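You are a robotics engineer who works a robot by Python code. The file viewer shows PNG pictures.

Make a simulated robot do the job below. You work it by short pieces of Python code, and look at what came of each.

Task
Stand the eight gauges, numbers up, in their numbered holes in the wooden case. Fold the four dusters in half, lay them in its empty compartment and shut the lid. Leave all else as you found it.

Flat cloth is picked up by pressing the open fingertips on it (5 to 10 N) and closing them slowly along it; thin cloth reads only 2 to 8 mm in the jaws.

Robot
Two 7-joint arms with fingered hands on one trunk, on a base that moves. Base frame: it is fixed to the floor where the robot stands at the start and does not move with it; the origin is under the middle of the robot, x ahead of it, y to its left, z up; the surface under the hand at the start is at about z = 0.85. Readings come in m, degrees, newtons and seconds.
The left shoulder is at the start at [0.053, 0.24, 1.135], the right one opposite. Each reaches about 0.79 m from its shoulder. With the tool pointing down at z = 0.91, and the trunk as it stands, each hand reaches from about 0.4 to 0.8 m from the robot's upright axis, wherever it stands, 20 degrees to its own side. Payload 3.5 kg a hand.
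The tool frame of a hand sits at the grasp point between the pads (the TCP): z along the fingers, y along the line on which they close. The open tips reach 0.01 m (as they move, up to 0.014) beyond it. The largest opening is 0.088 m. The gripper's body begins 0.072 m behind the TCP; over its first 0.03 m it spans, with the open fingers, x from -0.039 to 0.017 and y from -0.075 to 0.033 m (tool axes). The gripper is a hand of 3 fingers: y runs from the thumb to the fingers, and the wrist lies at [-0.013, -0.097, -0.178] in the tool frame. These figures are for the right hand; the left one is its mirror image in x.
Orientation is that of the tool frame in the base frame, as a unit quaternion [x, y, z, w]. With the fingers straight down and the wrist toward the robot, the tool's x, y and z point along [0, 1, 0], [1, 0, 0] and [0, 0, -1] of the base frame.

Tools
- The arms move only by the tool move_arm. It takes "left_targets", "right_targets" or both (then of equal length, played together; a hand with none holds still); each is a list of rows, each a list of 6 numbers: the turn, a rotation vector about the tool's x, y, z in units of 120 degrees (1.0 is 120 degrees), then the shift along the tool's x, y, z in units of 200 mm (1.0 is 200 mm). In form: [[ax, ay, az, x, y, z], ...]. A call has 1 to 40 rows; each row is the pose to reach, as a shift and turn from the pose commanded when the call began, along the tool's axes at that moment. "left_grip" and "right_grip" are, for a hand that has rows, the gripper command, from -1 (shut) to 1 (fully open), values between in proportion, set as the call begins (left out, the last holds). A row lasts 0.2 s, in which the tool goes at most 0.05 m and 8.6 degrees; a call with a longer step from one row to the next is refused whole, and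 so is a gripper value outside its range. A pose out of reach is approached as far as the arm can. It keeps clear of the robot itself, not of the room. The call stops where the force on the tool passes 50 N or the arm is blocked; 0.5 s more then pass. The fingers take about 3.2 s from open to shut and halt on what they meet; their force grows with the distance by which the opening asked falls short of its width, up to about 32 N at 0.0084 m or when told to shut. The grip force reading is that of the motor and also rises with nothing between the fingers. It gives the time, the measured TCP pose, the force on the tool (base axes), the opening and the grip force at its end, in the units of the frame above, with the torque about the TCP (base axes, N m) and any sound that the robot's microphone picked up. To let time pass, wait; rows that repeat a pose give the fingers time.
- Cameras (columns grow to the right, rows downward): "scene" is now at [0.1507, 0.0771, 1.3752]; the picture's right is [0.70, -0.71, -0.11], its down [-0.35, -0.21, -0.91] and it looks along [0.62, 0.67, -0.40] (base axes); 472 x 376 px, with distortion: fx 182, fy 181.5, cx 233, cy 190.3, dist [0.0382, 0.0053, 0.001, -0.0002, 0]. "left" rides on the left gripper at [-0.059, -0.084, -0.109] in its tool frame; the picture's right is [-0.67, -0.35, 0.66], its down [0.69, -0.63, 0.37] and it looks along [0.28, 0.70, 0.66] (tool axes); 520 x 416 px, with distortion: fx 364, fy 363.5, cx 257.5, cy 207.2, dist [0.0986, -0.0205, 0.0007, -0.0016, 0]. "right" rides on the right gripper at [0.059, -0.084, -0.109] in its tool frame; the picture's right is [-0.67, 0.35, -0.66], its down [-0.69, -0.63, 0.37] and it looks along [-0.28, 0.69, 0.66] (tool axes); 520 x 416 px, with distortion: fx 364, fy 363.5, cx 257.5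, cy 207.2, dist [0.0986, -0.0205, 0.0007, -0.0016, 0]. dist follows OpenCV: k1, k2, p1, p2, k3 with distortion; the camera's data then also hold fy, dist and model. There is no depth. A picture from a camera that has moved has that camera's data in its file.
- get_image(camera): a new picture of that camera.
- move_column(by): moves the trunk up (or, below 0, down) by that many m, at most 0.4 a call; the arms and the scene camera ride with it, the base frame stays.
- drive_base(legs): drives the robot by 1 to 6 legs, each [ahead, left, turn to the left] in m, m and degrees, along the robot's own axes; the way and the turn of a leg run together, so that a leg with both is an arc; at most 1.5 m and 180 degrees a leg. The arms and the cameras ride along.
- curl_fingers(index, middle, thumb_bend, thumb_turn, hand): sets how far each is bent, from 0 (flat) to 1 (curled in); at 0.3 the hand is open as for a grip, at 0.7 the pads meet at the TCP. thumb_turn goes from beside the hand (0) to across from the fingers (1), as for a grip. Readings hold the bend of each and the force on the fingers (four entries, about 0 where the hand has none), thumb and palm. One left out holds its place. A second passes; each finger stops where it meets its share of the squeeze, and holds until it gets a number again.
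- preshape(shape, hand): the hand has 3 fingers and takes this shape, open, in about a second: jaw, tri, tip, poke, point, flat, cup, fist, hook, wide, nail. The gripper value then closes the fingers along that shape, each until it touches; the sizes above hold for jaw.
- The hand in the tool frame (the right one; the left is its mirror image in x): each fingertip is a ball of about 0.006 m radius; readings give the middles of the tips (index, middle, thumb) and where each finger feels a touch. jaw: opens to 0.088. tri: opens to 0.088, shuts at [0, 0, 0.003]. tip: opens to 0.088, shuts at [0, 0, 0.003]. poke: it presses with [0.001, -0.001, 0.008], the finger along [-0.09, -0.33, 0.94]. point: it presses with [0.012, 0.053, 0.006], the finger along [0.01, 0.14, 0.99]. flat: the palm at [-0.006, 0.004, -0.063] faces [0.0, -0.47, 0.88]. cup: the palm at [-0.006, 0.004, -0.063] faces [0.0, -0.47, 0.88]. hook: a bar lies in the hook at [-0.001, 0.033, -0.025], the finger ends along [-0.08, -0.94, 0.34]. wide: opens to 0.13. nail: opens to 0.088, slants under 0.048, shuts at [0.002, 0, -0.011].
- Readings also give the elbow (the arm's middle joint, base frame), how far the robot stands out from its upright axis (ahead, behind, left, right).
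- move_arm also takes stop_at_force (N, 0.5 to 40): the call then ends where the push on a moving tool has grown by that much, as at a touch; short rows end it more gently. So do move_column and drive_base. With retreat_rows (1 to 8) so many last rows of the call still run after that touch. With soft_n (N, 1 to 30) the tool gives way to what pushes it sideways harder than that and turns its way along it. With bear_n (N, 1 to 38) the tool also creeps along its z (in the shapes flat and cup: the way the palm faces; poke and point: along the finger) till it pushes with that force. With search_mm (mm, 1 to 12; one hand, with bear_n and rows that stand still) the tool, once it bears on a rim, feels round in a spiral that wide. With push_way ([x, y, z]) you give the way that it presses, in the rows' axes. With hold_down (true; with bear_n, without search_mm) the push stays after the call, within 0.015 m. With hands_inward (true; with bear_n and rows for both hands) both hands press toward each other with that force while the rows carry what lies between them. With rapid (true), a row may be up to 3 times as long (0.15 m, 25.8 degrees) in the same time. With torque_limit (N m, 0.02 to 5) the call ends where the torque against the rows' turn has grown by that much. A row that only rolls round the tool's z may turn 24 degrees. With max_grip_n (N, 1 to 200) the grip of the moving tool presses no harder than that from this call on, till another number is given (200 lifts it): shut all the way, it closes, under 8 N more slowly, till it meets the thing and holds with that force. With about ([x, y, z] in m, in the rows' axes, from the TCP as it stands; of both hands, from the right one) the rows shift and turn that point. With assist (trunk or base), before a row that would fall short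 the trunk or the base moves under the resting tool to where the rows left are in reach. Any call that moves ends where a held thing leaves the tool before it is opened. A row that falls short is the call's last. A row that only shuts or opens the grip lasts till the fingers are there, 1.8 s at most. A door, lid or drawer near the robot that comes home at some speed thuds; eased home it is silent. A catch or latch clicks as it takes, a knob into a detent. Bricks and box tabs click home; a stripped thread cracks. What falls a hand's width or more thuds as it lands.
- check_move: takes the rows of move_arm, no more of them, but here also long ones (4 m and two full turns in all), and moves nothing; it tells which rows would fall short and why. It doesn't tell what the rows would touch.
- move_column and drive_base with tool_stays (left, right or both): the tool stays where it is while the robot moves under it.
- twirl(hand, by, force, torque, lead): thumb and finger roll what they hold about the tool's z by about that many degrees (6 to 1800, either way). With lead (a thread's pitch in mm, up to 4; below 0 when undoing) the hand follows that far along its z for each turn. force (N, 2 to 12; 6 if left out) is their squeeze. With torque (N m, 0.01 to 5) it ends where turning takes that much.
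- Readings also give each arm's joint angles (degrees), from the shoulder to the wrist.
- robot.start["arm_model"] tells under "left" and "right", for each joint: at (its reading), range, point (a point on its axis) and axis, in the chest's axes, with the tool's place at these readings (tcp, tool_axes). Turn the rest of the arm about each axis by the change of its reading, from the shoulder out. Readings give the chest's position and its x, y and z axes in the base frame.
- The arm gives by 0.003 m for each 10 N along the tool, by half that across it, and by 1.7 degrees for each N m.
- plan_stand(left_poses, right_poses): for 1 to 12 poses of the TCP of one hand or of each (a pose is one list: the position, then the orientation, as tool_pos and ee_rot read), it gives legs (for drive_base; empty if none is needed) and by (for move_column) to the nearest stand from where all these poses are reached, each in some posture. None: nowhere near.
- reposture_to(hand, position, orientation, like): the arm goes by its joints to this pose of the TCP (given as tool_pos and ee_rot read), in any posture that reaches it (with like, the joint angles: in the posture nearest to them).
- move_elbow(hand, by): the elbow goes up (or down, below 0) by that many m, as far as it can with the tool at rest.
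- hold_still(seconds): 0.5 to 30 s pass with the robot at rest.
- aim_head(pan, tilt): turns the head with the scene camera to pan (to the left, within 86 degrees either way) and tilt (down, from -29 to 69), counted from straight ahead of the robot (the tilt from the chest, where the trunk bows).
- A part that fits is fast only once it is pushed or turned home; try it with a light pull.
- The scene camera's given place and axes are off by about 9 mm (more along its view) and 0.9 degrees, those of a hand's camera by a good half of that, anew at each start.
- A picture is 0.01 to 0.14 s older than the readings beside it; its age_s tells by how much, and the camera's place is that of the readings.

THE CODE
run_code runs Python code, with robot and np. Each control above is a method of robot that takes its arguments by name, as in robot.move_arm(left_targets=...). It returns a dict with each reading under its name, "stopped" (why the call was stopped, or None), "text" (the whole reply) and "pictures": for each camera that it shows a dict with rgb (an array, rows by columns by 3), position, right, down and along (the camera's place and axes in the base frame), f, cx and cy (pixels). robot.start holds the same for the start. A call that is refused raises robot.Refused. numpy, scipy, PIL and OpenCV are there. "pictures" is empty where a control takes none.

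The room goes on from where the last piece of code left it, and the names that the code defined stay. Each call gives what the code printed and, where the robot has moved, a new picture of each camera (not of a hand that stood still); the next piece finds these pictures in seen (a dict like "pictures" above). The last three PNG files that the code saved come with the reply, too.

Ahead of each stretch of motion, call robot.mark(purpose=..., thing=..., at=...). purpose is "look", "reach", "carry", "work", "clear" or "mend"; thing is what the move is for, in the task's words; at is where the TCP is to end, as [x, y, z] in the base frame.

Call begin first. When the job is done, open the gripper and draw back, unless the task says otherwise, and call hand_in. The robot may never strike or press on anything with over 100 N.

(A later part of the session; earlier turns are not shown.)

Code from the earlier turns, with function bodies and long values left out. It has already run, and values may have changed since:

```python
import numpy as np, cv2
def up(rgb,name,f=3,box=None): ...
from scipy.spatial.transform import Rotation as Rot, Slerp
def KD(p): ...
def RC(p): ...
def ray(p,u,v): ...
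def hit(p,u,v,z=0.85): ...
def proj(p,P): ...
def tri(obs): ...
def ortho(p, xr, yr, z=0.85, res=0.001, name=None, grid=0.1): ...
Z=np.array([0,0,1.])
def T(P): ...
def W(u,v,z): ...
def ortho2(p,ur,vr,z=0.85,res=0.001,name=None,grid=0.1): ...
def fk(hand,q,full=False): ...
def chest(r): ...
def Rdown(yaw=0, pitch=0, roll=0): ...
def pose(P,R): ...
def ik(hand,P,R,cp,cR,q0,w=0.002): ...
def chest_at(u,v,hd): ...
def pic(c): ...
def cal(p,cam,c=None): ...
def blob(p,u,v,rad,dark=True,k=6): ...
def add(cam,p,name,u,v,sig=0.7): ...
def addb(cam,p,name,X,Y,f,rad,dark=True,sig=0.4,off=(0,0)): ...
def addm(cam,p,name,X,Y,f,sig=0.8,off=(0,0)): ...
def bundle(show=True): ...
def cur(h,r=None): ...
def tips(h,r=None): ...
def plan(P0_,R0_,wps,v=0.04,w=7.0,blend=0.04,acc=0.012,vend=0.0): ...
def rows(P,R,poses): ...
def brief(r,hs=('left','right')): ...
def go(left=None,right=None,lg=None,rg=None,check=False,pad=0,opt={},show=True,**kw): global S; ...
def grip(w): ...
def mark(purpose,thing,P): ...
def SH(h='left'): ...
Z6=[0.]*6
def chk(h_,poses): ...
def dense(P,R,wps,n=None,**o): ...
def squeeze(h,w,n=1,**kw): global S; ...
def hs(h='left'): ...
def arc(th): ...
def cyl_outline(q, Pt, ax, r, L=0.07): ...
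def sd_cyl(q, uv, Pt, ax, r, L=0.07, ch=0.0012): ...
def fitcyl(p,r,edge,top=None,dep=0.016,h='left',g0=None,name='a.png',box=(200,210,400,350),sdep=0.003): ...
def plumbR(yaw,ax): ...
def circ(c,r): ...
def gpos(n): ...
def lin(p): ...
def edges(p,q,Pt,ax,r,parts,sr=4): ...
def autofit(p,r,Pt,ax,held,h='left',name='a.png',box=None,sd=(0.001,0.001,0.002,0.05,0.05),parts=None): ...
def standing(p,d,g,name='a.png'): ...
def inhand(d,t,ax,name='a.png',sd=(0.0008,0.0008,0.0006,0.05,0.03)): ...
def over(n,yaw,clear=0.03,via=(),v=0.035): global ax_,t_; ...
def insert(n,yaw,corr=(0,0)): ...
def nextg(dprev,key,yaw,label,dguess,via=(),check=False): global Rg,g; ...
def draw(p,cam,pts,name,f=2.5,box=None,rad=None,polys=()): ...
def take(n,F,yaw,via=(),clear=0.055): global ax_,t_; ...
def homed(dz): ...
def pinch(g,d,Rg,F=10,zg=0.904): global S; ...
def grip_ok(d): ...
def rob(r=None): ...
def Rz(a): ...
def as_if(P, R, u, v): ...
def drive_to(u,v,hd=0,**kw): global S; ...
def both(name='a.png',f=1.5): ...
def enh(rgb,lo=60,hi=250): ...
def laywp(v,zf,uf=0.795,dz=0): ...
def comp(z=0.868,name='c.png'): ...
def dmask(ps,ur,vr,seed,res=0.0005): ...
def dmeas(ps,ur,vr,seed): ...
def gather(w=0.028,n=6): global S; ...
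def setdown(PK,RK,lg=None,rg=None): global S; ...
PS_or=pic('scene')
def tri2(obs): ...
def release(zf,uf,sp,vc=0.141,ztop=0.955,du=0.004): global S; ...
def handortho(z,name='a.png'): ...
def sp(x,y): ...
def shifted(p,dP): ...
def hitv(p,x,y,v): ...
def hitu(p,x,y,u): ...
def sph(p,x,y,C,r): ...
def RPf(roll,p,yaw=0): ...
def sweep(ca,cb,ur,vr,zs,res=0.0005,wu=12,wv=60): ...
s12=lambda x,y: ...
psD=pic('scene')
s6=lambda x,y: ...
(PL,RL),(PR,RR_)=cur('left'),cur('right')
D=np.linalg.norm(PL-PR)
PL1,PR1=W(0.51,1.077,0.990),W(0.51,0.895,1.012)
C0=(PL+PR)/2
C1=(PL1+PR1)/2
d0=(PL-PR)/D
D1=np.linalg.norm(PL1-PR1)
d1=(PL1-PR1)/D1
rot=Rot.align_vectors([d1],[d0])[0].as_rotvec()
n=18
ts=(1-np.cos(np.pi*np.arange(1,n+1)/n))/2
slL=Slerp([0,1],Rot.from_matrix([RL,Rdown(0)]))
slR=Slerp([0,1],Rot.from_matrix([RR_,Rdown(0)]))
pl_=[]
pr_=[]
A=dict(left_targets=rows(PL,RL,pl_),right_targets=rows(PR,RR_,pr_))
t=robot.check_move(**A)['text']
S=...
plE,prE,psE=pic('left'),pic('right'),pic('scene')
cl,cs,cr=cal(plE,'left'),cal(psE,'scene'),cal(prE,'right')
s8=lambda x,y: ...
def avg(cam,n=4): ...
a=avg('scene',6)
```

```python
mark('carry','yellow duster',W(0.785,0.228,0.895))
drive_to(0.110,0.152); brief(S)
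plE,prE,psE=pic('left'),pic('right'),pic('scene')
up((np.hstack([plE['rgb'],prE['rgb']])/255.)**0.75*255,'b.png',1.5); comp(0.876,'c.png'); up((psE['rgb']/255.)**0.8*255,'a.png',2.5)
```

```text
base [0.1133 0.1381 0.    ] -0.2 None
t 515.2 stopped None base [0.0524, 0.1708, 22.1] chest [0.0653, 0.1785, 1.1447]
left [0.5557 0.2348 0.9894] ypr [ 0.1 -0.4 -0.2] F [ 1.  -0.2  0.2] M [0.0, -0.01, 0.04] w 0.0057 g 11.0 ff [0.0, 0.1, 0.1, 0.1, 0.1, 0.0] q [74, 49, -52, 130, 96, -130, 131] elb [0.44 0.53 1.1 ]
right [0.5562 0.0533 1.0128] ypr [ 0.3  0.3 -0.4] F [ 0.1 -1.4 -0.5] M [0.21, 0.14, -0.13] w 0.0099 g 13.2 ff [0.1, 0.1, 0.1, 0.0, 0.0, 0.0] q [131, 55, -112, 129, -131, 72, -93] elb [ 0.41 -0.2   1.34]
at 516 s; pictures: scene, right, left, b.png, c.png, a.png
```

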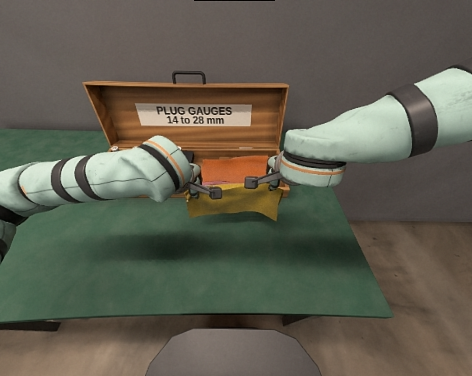

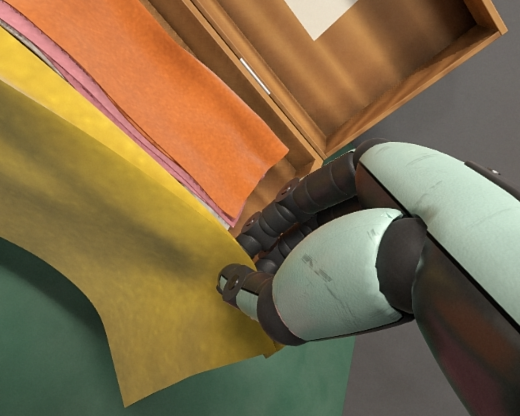

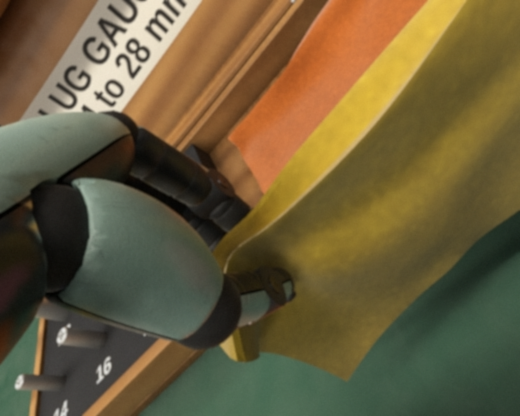

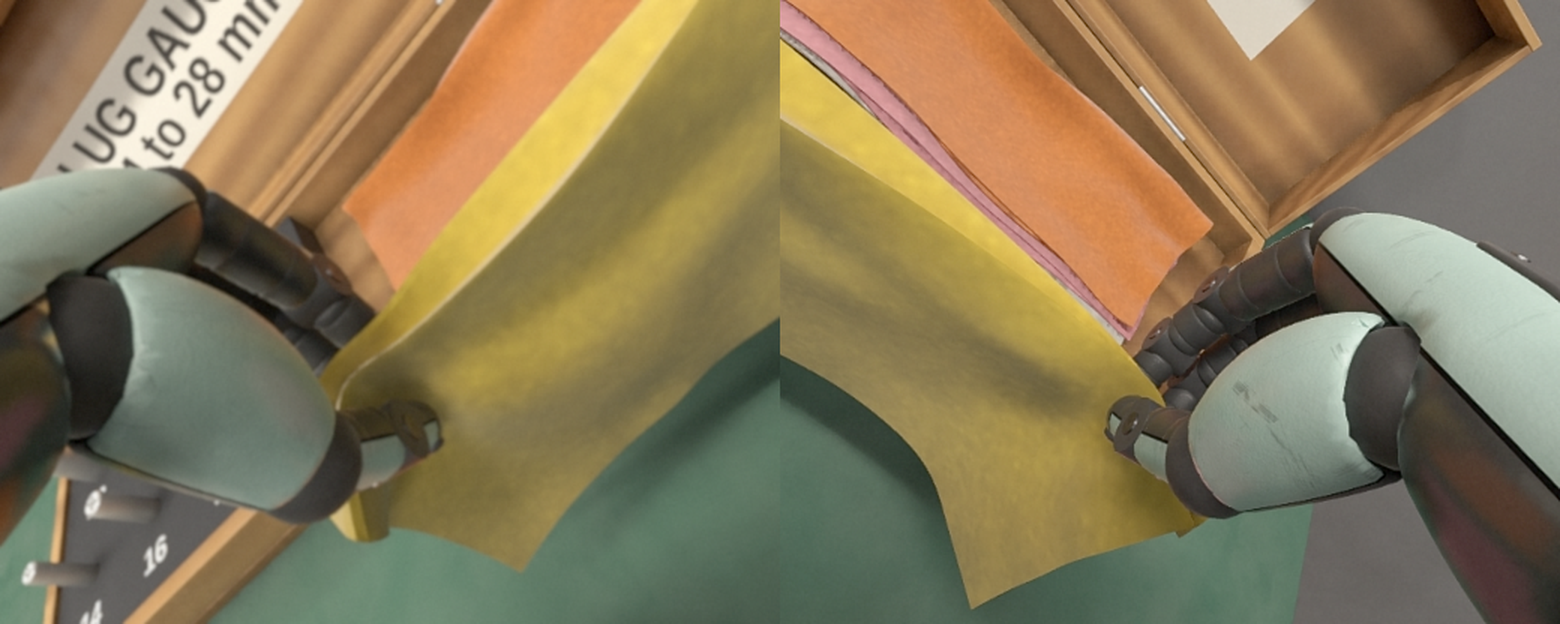

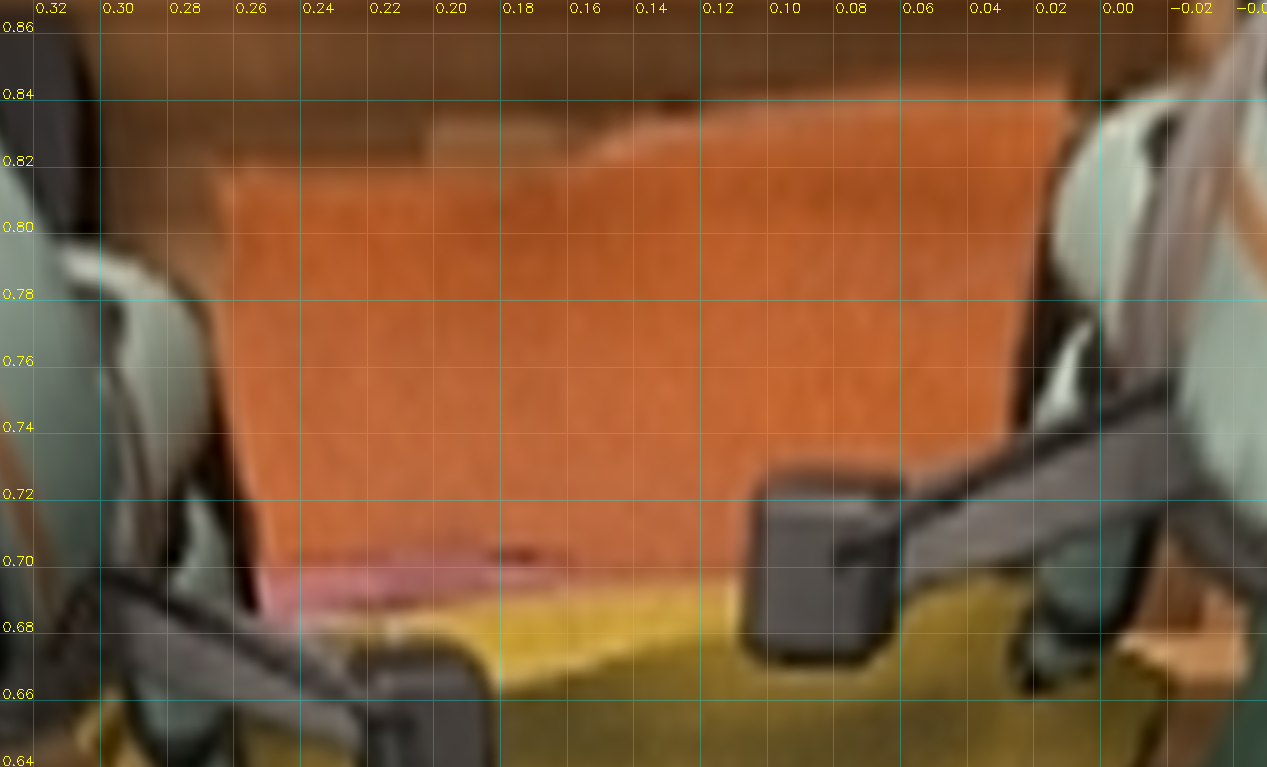

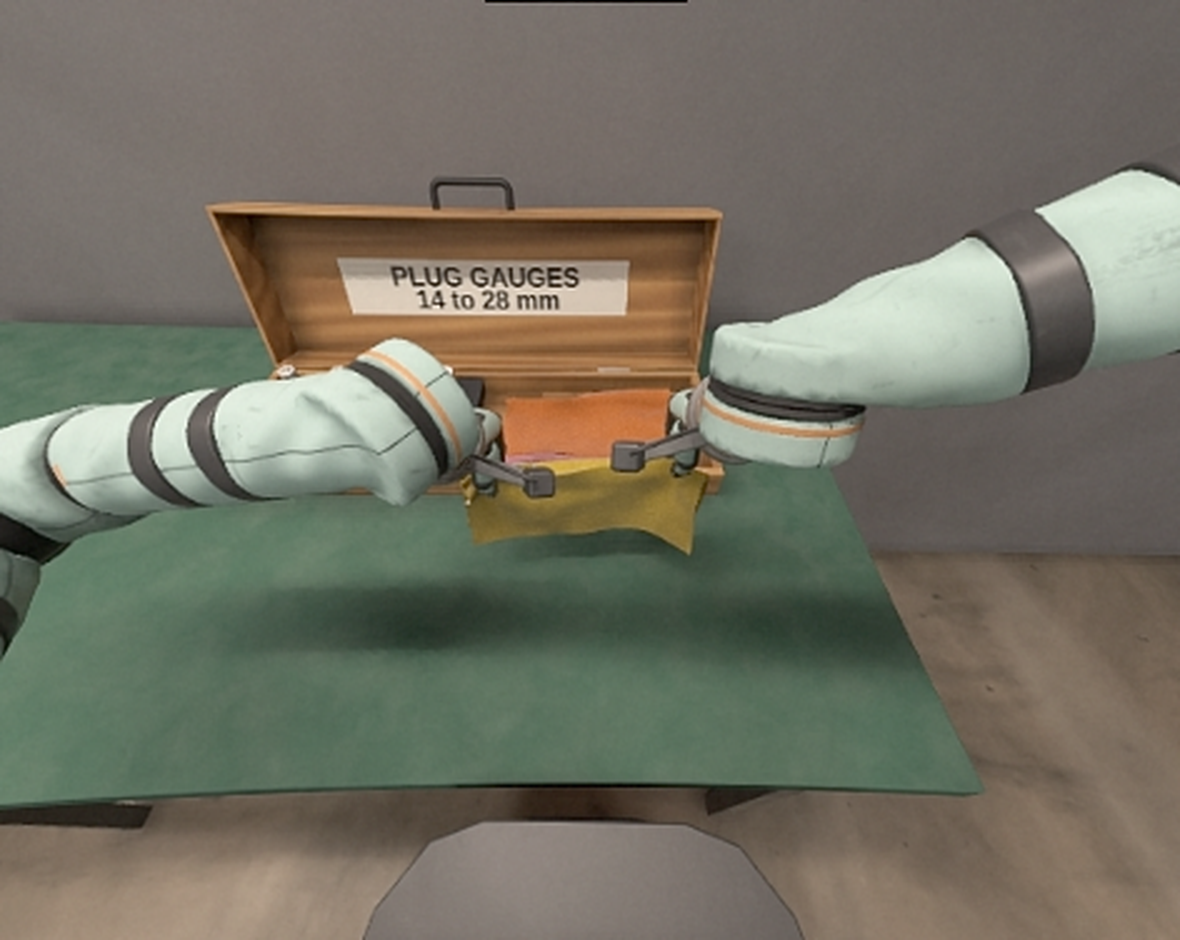

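```python
vl,vr=0.2305,0.0445
wr=[(W(0.66,vr,0.982),Rdown(0),0.025),(W(0.725,vr,0.943),None,0.018),(W(0.769,vr,0.917),None,0.012),(W(0.788,vr,0.898),None,0.008)]
n,f=plan(*cur('right'),wr,v=0.025,acc=0.005,blend=0.03); pr_=f(n)
off0=T(cur('left')[0]-cur('right')[0]); pl_=[]
for k,(P,R) in enumerate(pr_):
    u=T(P)[0]; a=np.interp(u,[0.66,0.725,0.769,0.788],[0,58,76,78]); s=min(1,(k+1)/6)
    off=np.array([-0.018*np.sin(np.radians(a)),vl-vr,-0.018*np.cos(np.radians(a))]); off=off0+(off-off0)*s
    pl_.append((P+W(*off),R))
A=dict(left_targets=rows(*cur('left'),pl_),right_targets=rows(*cur('right'),pr_))
t=robot.check_move(**A)['text']; print(t[:200])
if t.startswith('every row'):
    mark('carry','yellow duster',pr_[-1][0])
    S=robot.move_arm(**A); brief(S)
comp(0.88,'c.png'); both('b.png',1.5); up((pic('scene')['rgb']/255.)**0.8*255,'a.png',12,(185,135,285,200))
```

```text
every row is in reach
left fingertips at the last pose, as now bent (base frame): [[0.633, 0.504, 0.891], [0.626, 0.516, 0.892], [0.62, 0.504, 0.893]]
right fingertips at the last pose, as now bent (b
t 520.7 stopped None base [0.0524, 0.171, 22.1] chest [0.0671, 0.1783, 1.1446]
left [0.7711 0.2298 0.8942] ypr [0.1 0.2 0.1] F [-0.  -0.3  1.3] M [-0.12, -0.11, -0.1] w 0.0057 g 10.4 ff [0.0, 0.0, 0.1, 0.0, 0.0, 0.0] q [71, 29, -49, 72, 61, -88, 76] elb [0.46 0.44 1.05]
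right [0.7885 0.0438 0.898 ] ypr [-0.1  0.   0.2] F [ 1.4  0.1 -0.9] M [0.13, 0.26, 0.0] w 0.0099 g 12.8 ff [0.0, 0.0, 0.0, 0.1, 0.0, 0.1] q [104, 34, -111, 67, -117, 49, -123] elb [ 0.48 -0.13  1.2 ]
>> ["left joints allow a turn about the tool's z of: [80.0, -60.0]", "right joints allow a turn about the tool's z of: [60.0, -20.0]"]
at 521 s; pictures: scene, right, left, c.png, b.png, a.png
```

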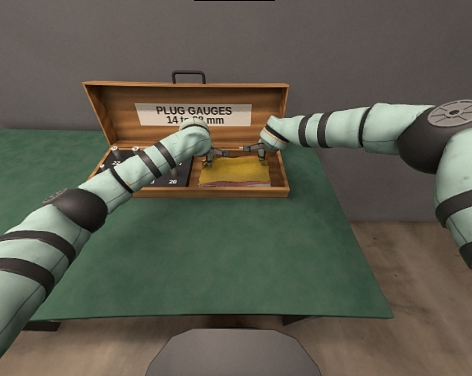

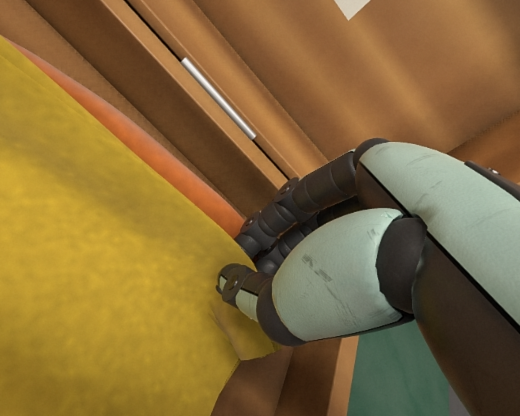

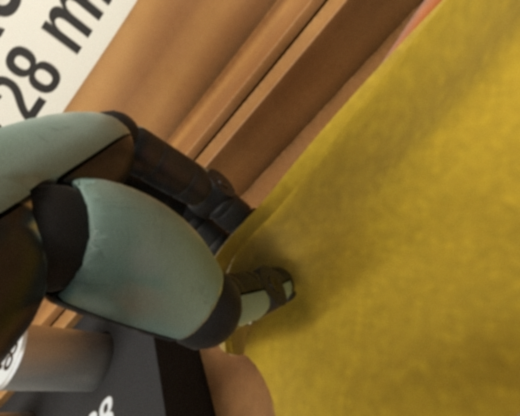

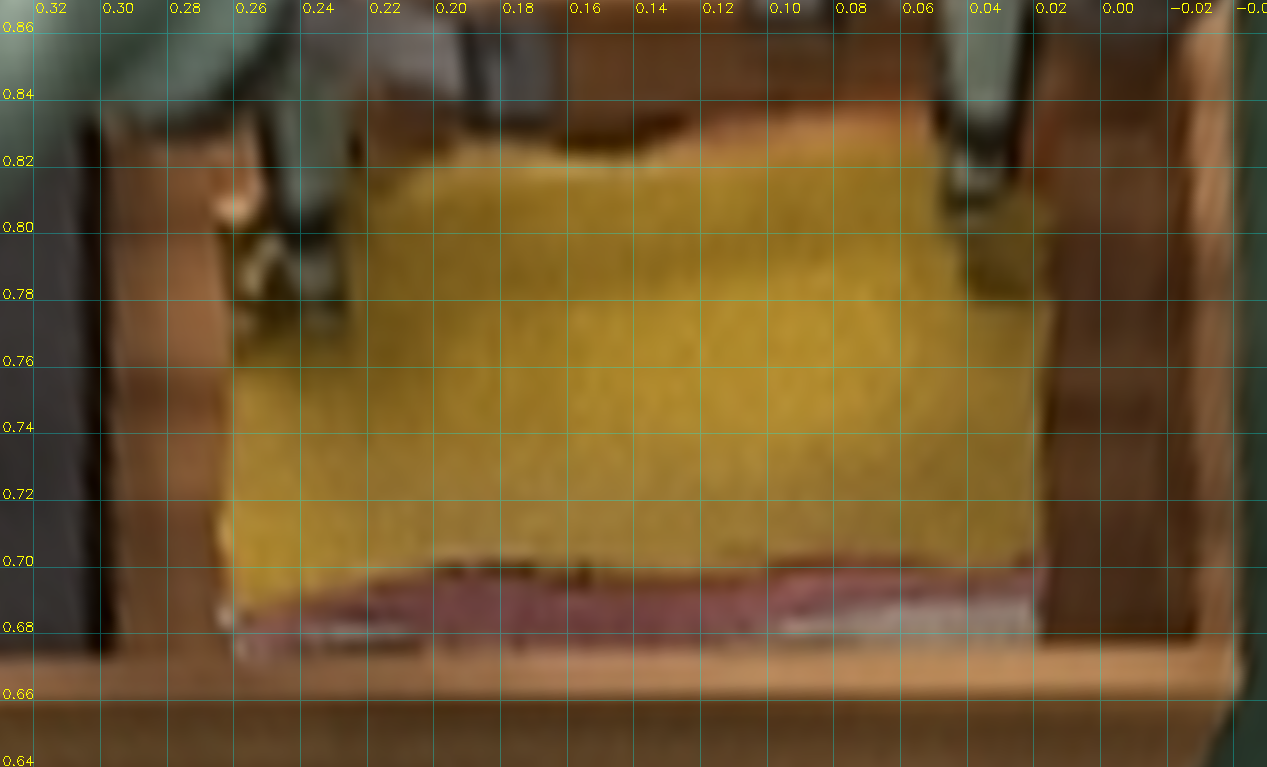

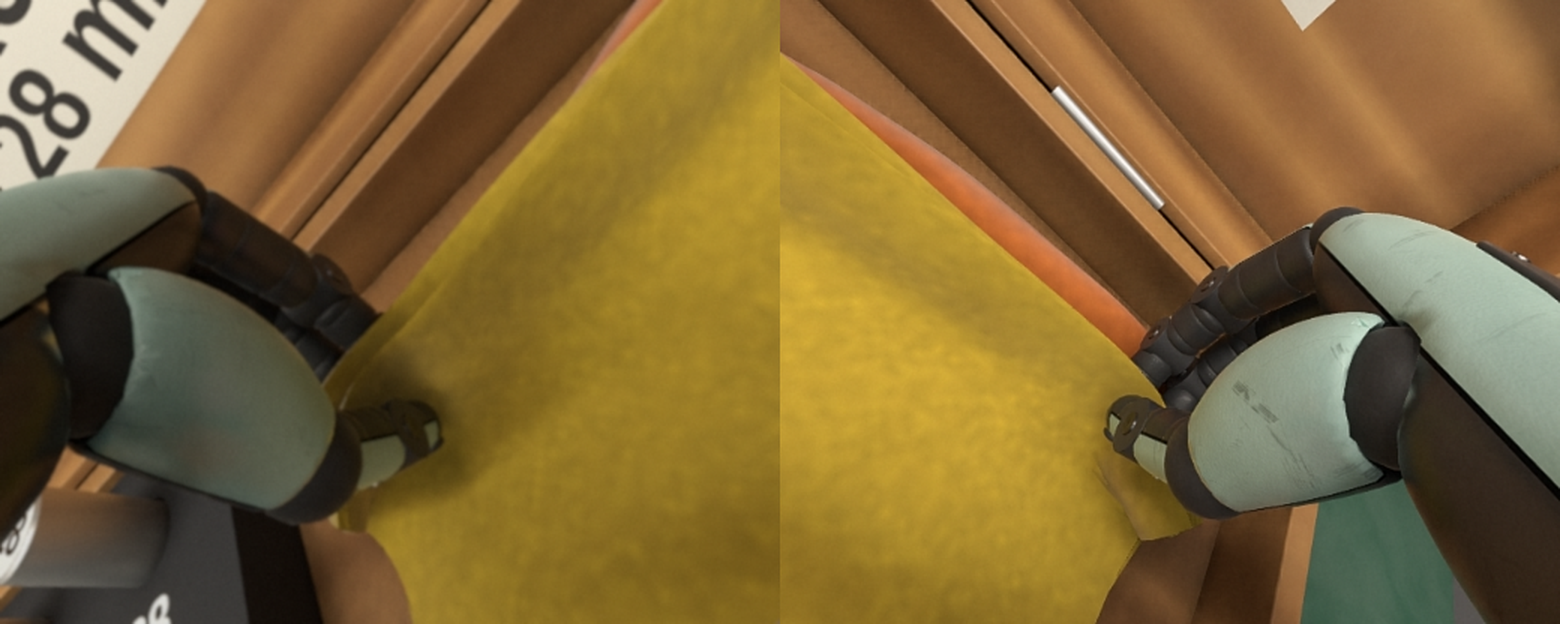

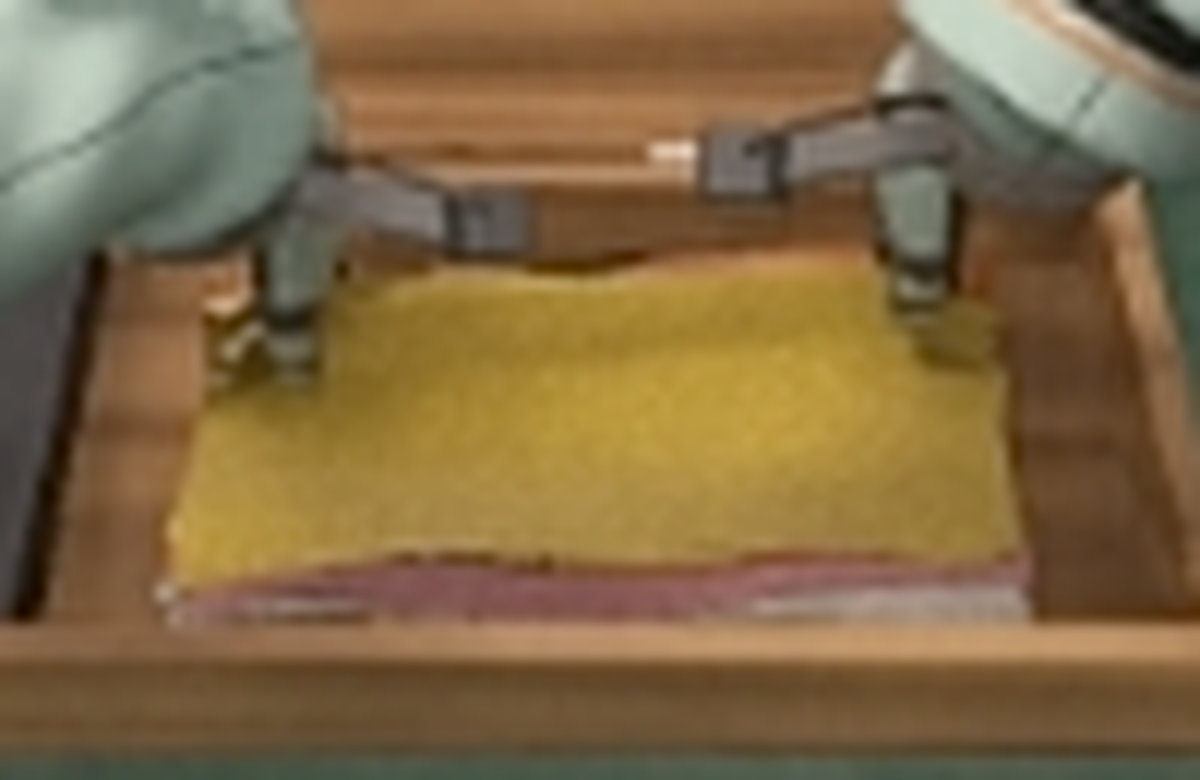

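```python
mark('clear','yellow duster',W(0.75,0.0445,0.965))
ts=[0.08,0.22,0.4,0.58,0.74,0.88,0.97,1]
A=dict(left_targets=rows(*cur('left'),[(W(0.771+0.039*t,vl,0.8942+0.006*t),Rdown(0)) for t in ts]),right_targets=rows(*cur('right'),[(W(0.7885+0.02*t,vr,0.898+0.007*t),Rdown(0)) for t in ts]))
S=robot.move_arm(**A,left_grip=grip(0.03),right_grip=grip(0.03)); brief(S)
both('b.png',1.5); up((pic('scene')['rgb']/255.)**0.8*255,'a.png',12,(185,135,285,200))
```

```text
t 523.3 stopped None base [0.0524, 0.171, 22.1] chest [0.0673, 0.1784, 1.1446]
left [0.8099 0.2316 0.9001] ypr [0.1 0.2 0.1] F [-1.5  0.1  0.7] M [-0.04, -0.12, -0.07] w 0.0273 g 0.0 ff [0.0, 0.0, 0.1, 0.1, 0.0, 0.0] q [76, 25, -48, 57, 61, -81, 67] elb [0.47 0.41 1.06]
right [0.8081 0.0448 0.9048] ypr [-0.1  0.1  0.1] F [-0.6 -0.3 -0.5] M [-0.05, -0.1, -0.21] w 0.0296 g 0.1 ff [0.1, 0.1, 0.1, 0.1, 0.0, 0.0] q [103, 31, -109, 59, -112, 49, -130] elb [ 0.49 -0.12  1.19]
>> ["left joints allow a turn about the tool's z of: [50.0, -50.0]", "right joints allow a turn about the tool's z of: [50.0, -20.0]"]
at 523 s; pictures: scene, right, left, b.png, a.png
```

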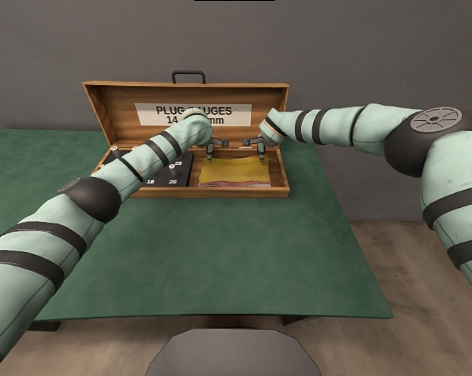

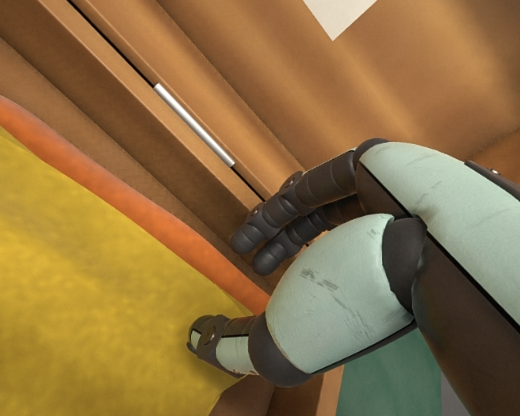

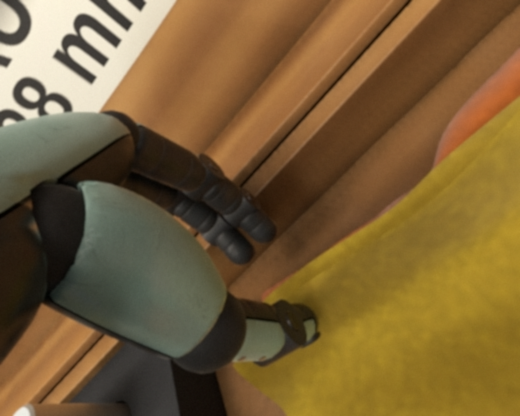

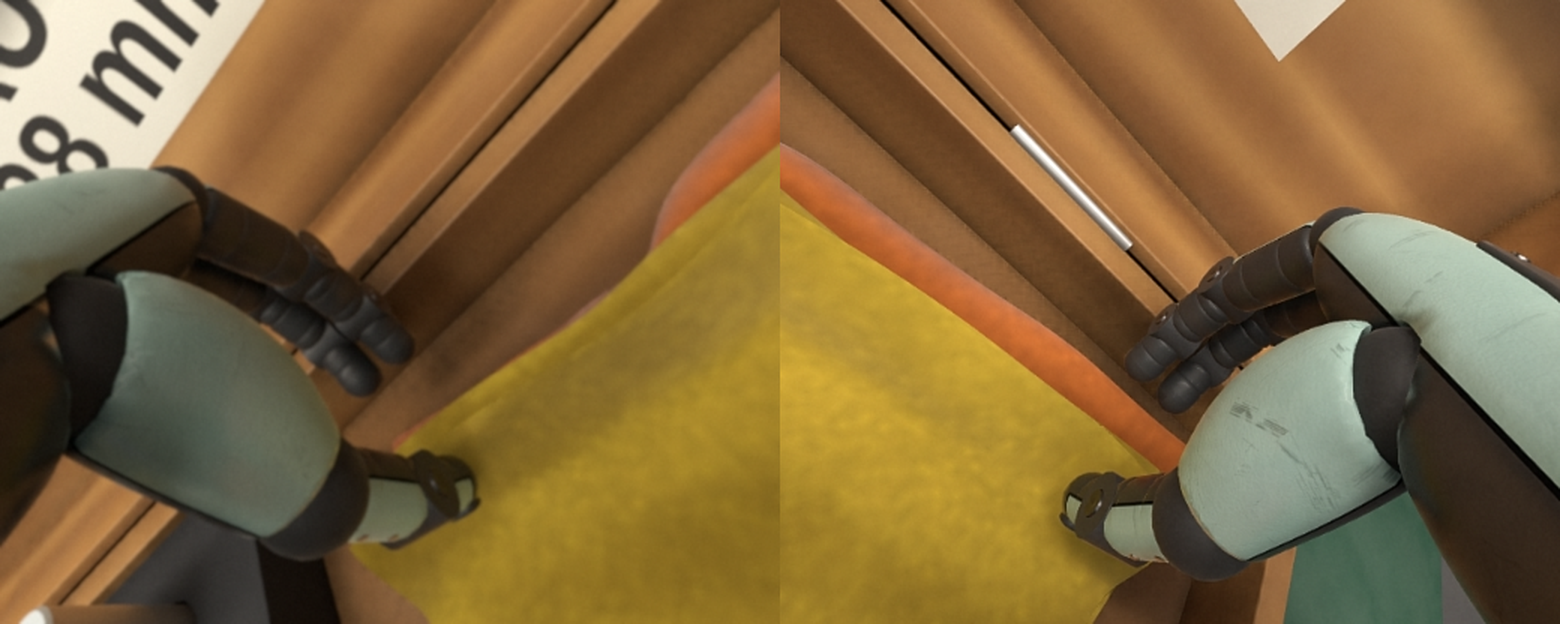

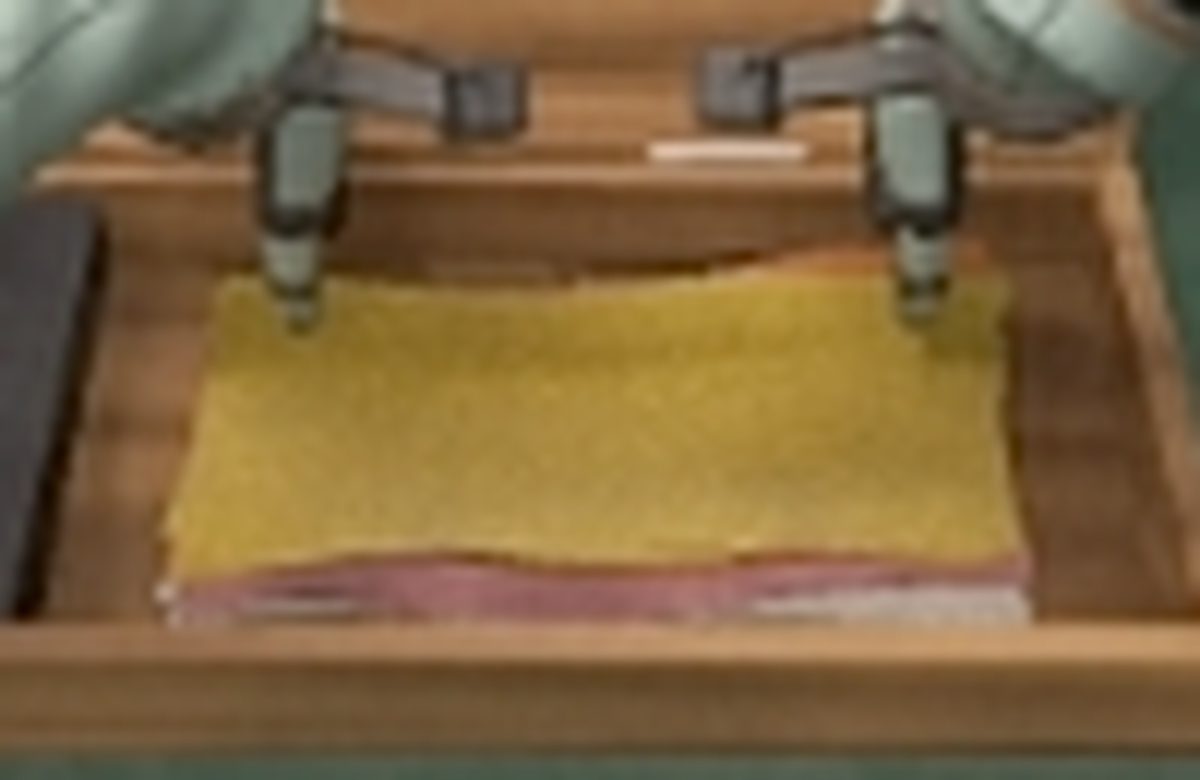

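```python
psF=avg('scene',6); psG=psE
print(T(np.array(psF['position'])),T(np.array(psD['position'])),T(np.array(PS_or['position'])) if 'position' in PS_or else PS_or.keys())
up((psF['rgb']/255.)**0.8*255,'a.png',6,(70,55,300,205))
up((psD['rgb']/255.)**0.8*255,'b.png',7,(305,45,472,200))
up((PS_or['rgb']/255.)**0.8*255,'c.png',5,(110,50,380,210))
```

```text
[0.27291205 0.13914882 1.3354    ] [0.22339294 0.98294706 1.3359    ] [0.22914497 0.33154595 1.3327    ]
at 523 s; pictures: a.png, b.png, c.png
```

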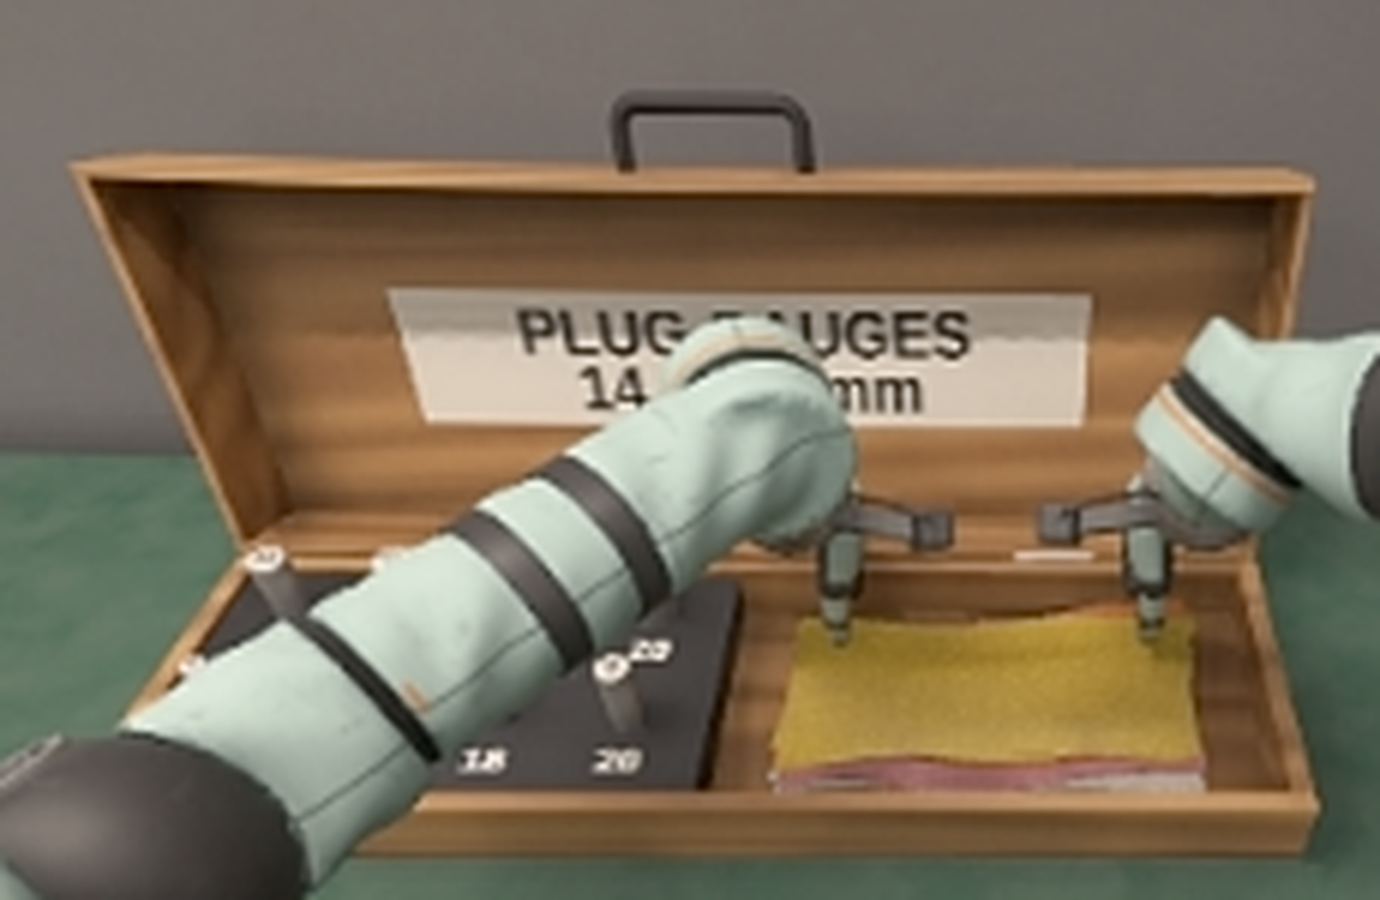

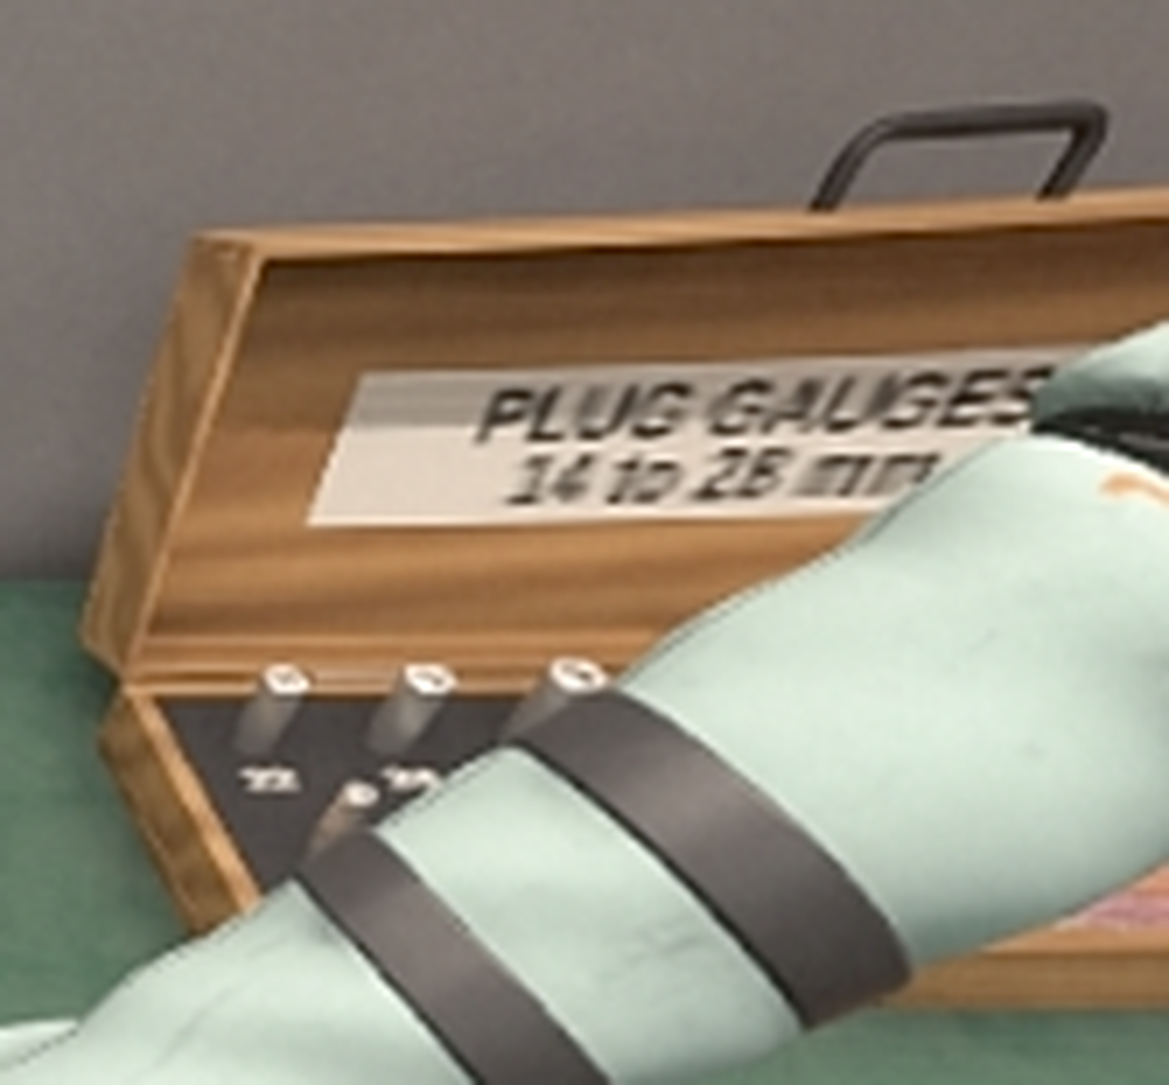

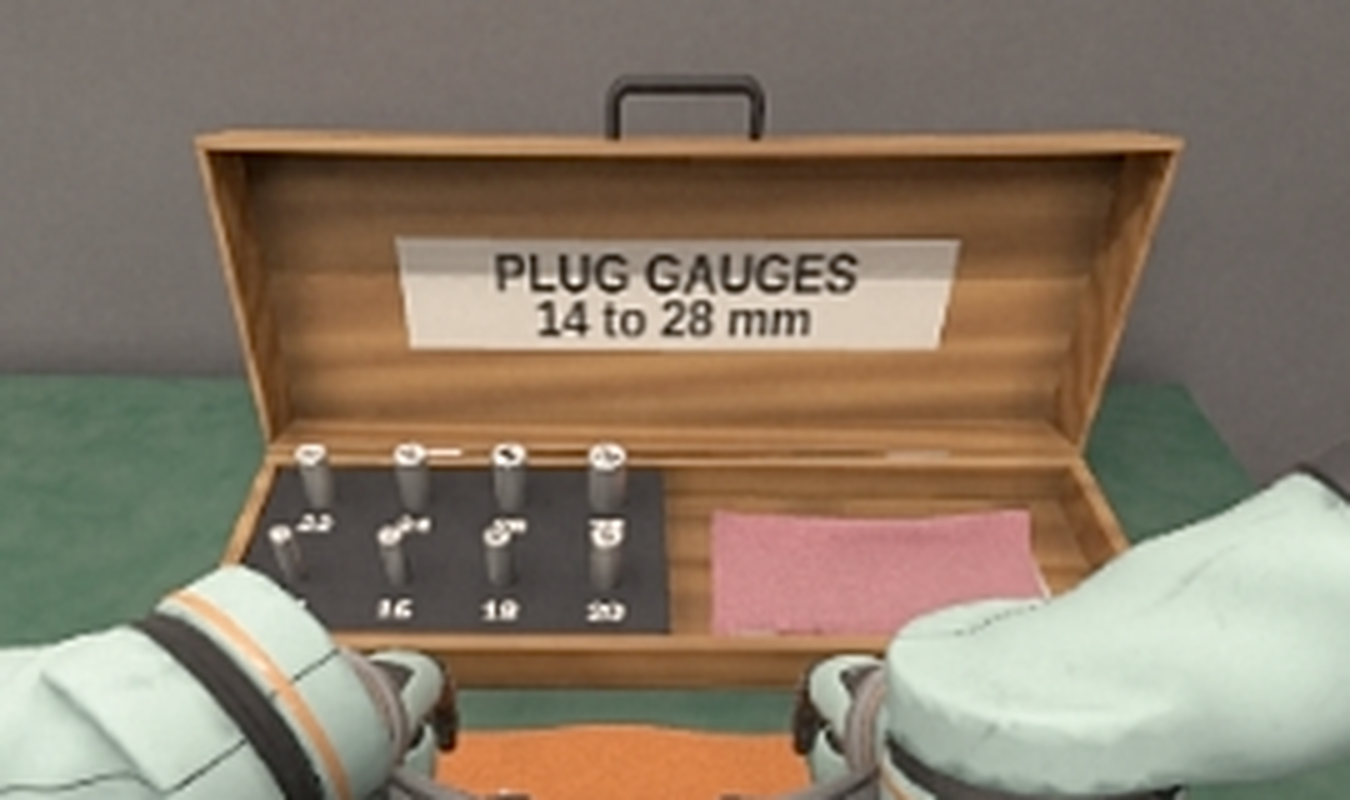

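```python
cA,cB,cC=cal(psF,'scene'),cal(psD,'scene'),cal(PS_or,'scene')
fA=lambda x,y:(70+x/6-.5,55+y/6-.5); fB=lambda x,y:(305+x/7-.5,45+y/7-.5); fC=lambda x,y:(110+x/5-.5,50+y/5-.5)
F={}
for nm,a,b,c in(('lid TL front',(71,166),(252,245),(196,140)),('lid TL back',(115,154),(192,235),(226,130)),('lid TR front',(1316,180),None,(1186,143)),('lid TR back',(1290,170),None,(1146,133)),
   ('hingeL',(243,552),(125,682),(268,452)),('hingeR',(1255,558),None,(1083,456)),
   ('handle L',(622,102),(872,128),(614,85)),('handle R',(801,104),(1099,110),(759,85)),('foot L',(627,170),(820,208),(614,138)),('foot R',(806,172),(1050,197),(757,138)),
   ('label TL',(388,289),(361,375),(397,237)),('label BL',(425,421),(307,524),(411,348)),('lid BL back',None,(78,638),None),('frontR top',(1319,808),None,None)):
    ob=[(c_,*f(*p)) for c_,f,p in((cA,fA,a),(cB,fB,b),(cC,fC,c)) if p]
    if len(ob)>1:
        X,e=tri(ob); F[nm]=T(X); print(nm,np.round(T(X),4),e)
    else: print(nm,np.round(T(hitv(*ob[0],0.62 if nm.startswith('lid') else -0.034)),4))
```

```text
lid TL front [0.9177 0.6261 1.0988] [array([0.2, 0. ]), array([ 0.1, -0.1]), array([-0.2,  0. ])]
lid TL back [0.9686 0.6305 1.0868] [array([2., 0.]), array([ 0.6, -0.3]), array([-1.9,  0.3])]
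lid TR front [ 0.9191 -0.0327  1.1009] [array([-0. ,  0.4]), array([ 0.1, -0.4])]
lid TR back [ 0.972  -0.0305  1.0878] [array([ 0. , -0.1]), array([-0. ,  0.1])]
hingeL [0.8599 0.624  0.8948] [array([-0.2,  0.4]), array([-0. , -0.4]), array([0.3, 0. ])]
hingeR [ 0.8649 -0.0333  0.8963] [array([0. , 0.1]), array([-0. , -0.1])]
handle L [0.9611 0.3443 1.1223] [array([-0.4,  0.1]), array([-0.2, -0. ]), array([ 0.5, -0.1])]
handle R [0.9657 0.2464 1.1218] [array([-0.,  0.]), array([-0.2,  0.3]), array([ 0.1, -0.3])]
foot L [0.9535 0.3462 1.0927] [array([ 0.1, -0.2]), array([0. , 0.1]), array([-0.1,  0.1])]
foot R [0.9544 0.2457 1.0926] [array([ 0.1, -0.1]), array([ 0.2, -0.1]), array([-0.2,  0.2])]
label TL [0.9632 0.5143 1.0187] [array([0., 0.]), array([ 0.1, -0.3]), array([0. , 0.3])]
label BL [0.9405 0.5143 0.9431] [array([0.2, 0.1]), array([0. , 0.2]), array([-0.2, -0.3])]
lid BL back [0.939  0.62   0.8696]
frontR top [ 0.6479 -0.034   0.9007]
at 523 s; pictures: none, as the robot has not moved
```

```python
mark('clear','yellow duster',W(0.745,0.2315,0.97))
go(left=[(W(0.807,vl,0.93),Rdown(0),0.012),(W(0.745,vl,0.97),None)],right=[(W(0.806,vr,0.932),Rdown(0),0.012),(W(0.74,vr,0.97),None)],opt=dict(v=0.025,acc=0.006,blend=0.015))
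plB,prB,psB=avg('left',3),avg('right',3),avg('scene',4)
ortho2(cal(psB,'scene'),(0.64,0.87),(-0.05,0.33),z=0.88,res=0.0003,grid=0.02,name='c.png'); up((np.hstack([plB['rgb'],prB['rgb']])/255.)**0.75*255,'b.png',1.5); handortho(0.88)
```

```text
t 525.5 stopped None base [0.0524, 0.171, 22.1] chest [0.0669, 0.1782, 1.1446]
left [0.7444 0.2314 0.9698] ypr [-0.3 -0.4 -0.2] F [1.  0.9 0.1] M [-0.13, 0.06, -0.15] w 0.0273 g 0.2 ff [0.1, 0.1, 0.0, 0.1, 0.1, 0.0] q [74, 34, -44, 84, 71, -103, 84] elb [0.47 0.46 1.07]
right [0.7398 0.0441 0.9698] ypr [ 0.1  0.  -0.3] F [ 1.  -0.5 -1. ] M [0.06, 0.01, -0.13] w 0.0296 g 0.0 ff [0.0, 0.0, 0.0, 0.0, 0.1, 0.1] q [115, 44, -112, 86, -119, 56, -118] elb [ 0.46 -0.16  1.26]
>> ["left joints allow a turn about the tool's z of: [100.0, -80.0]", "right joints allow a turn about the tool's z of: [90.0, -30.0]"]
at 525 s; pictures: scene, right, left, c.png, b.png, a.png
```

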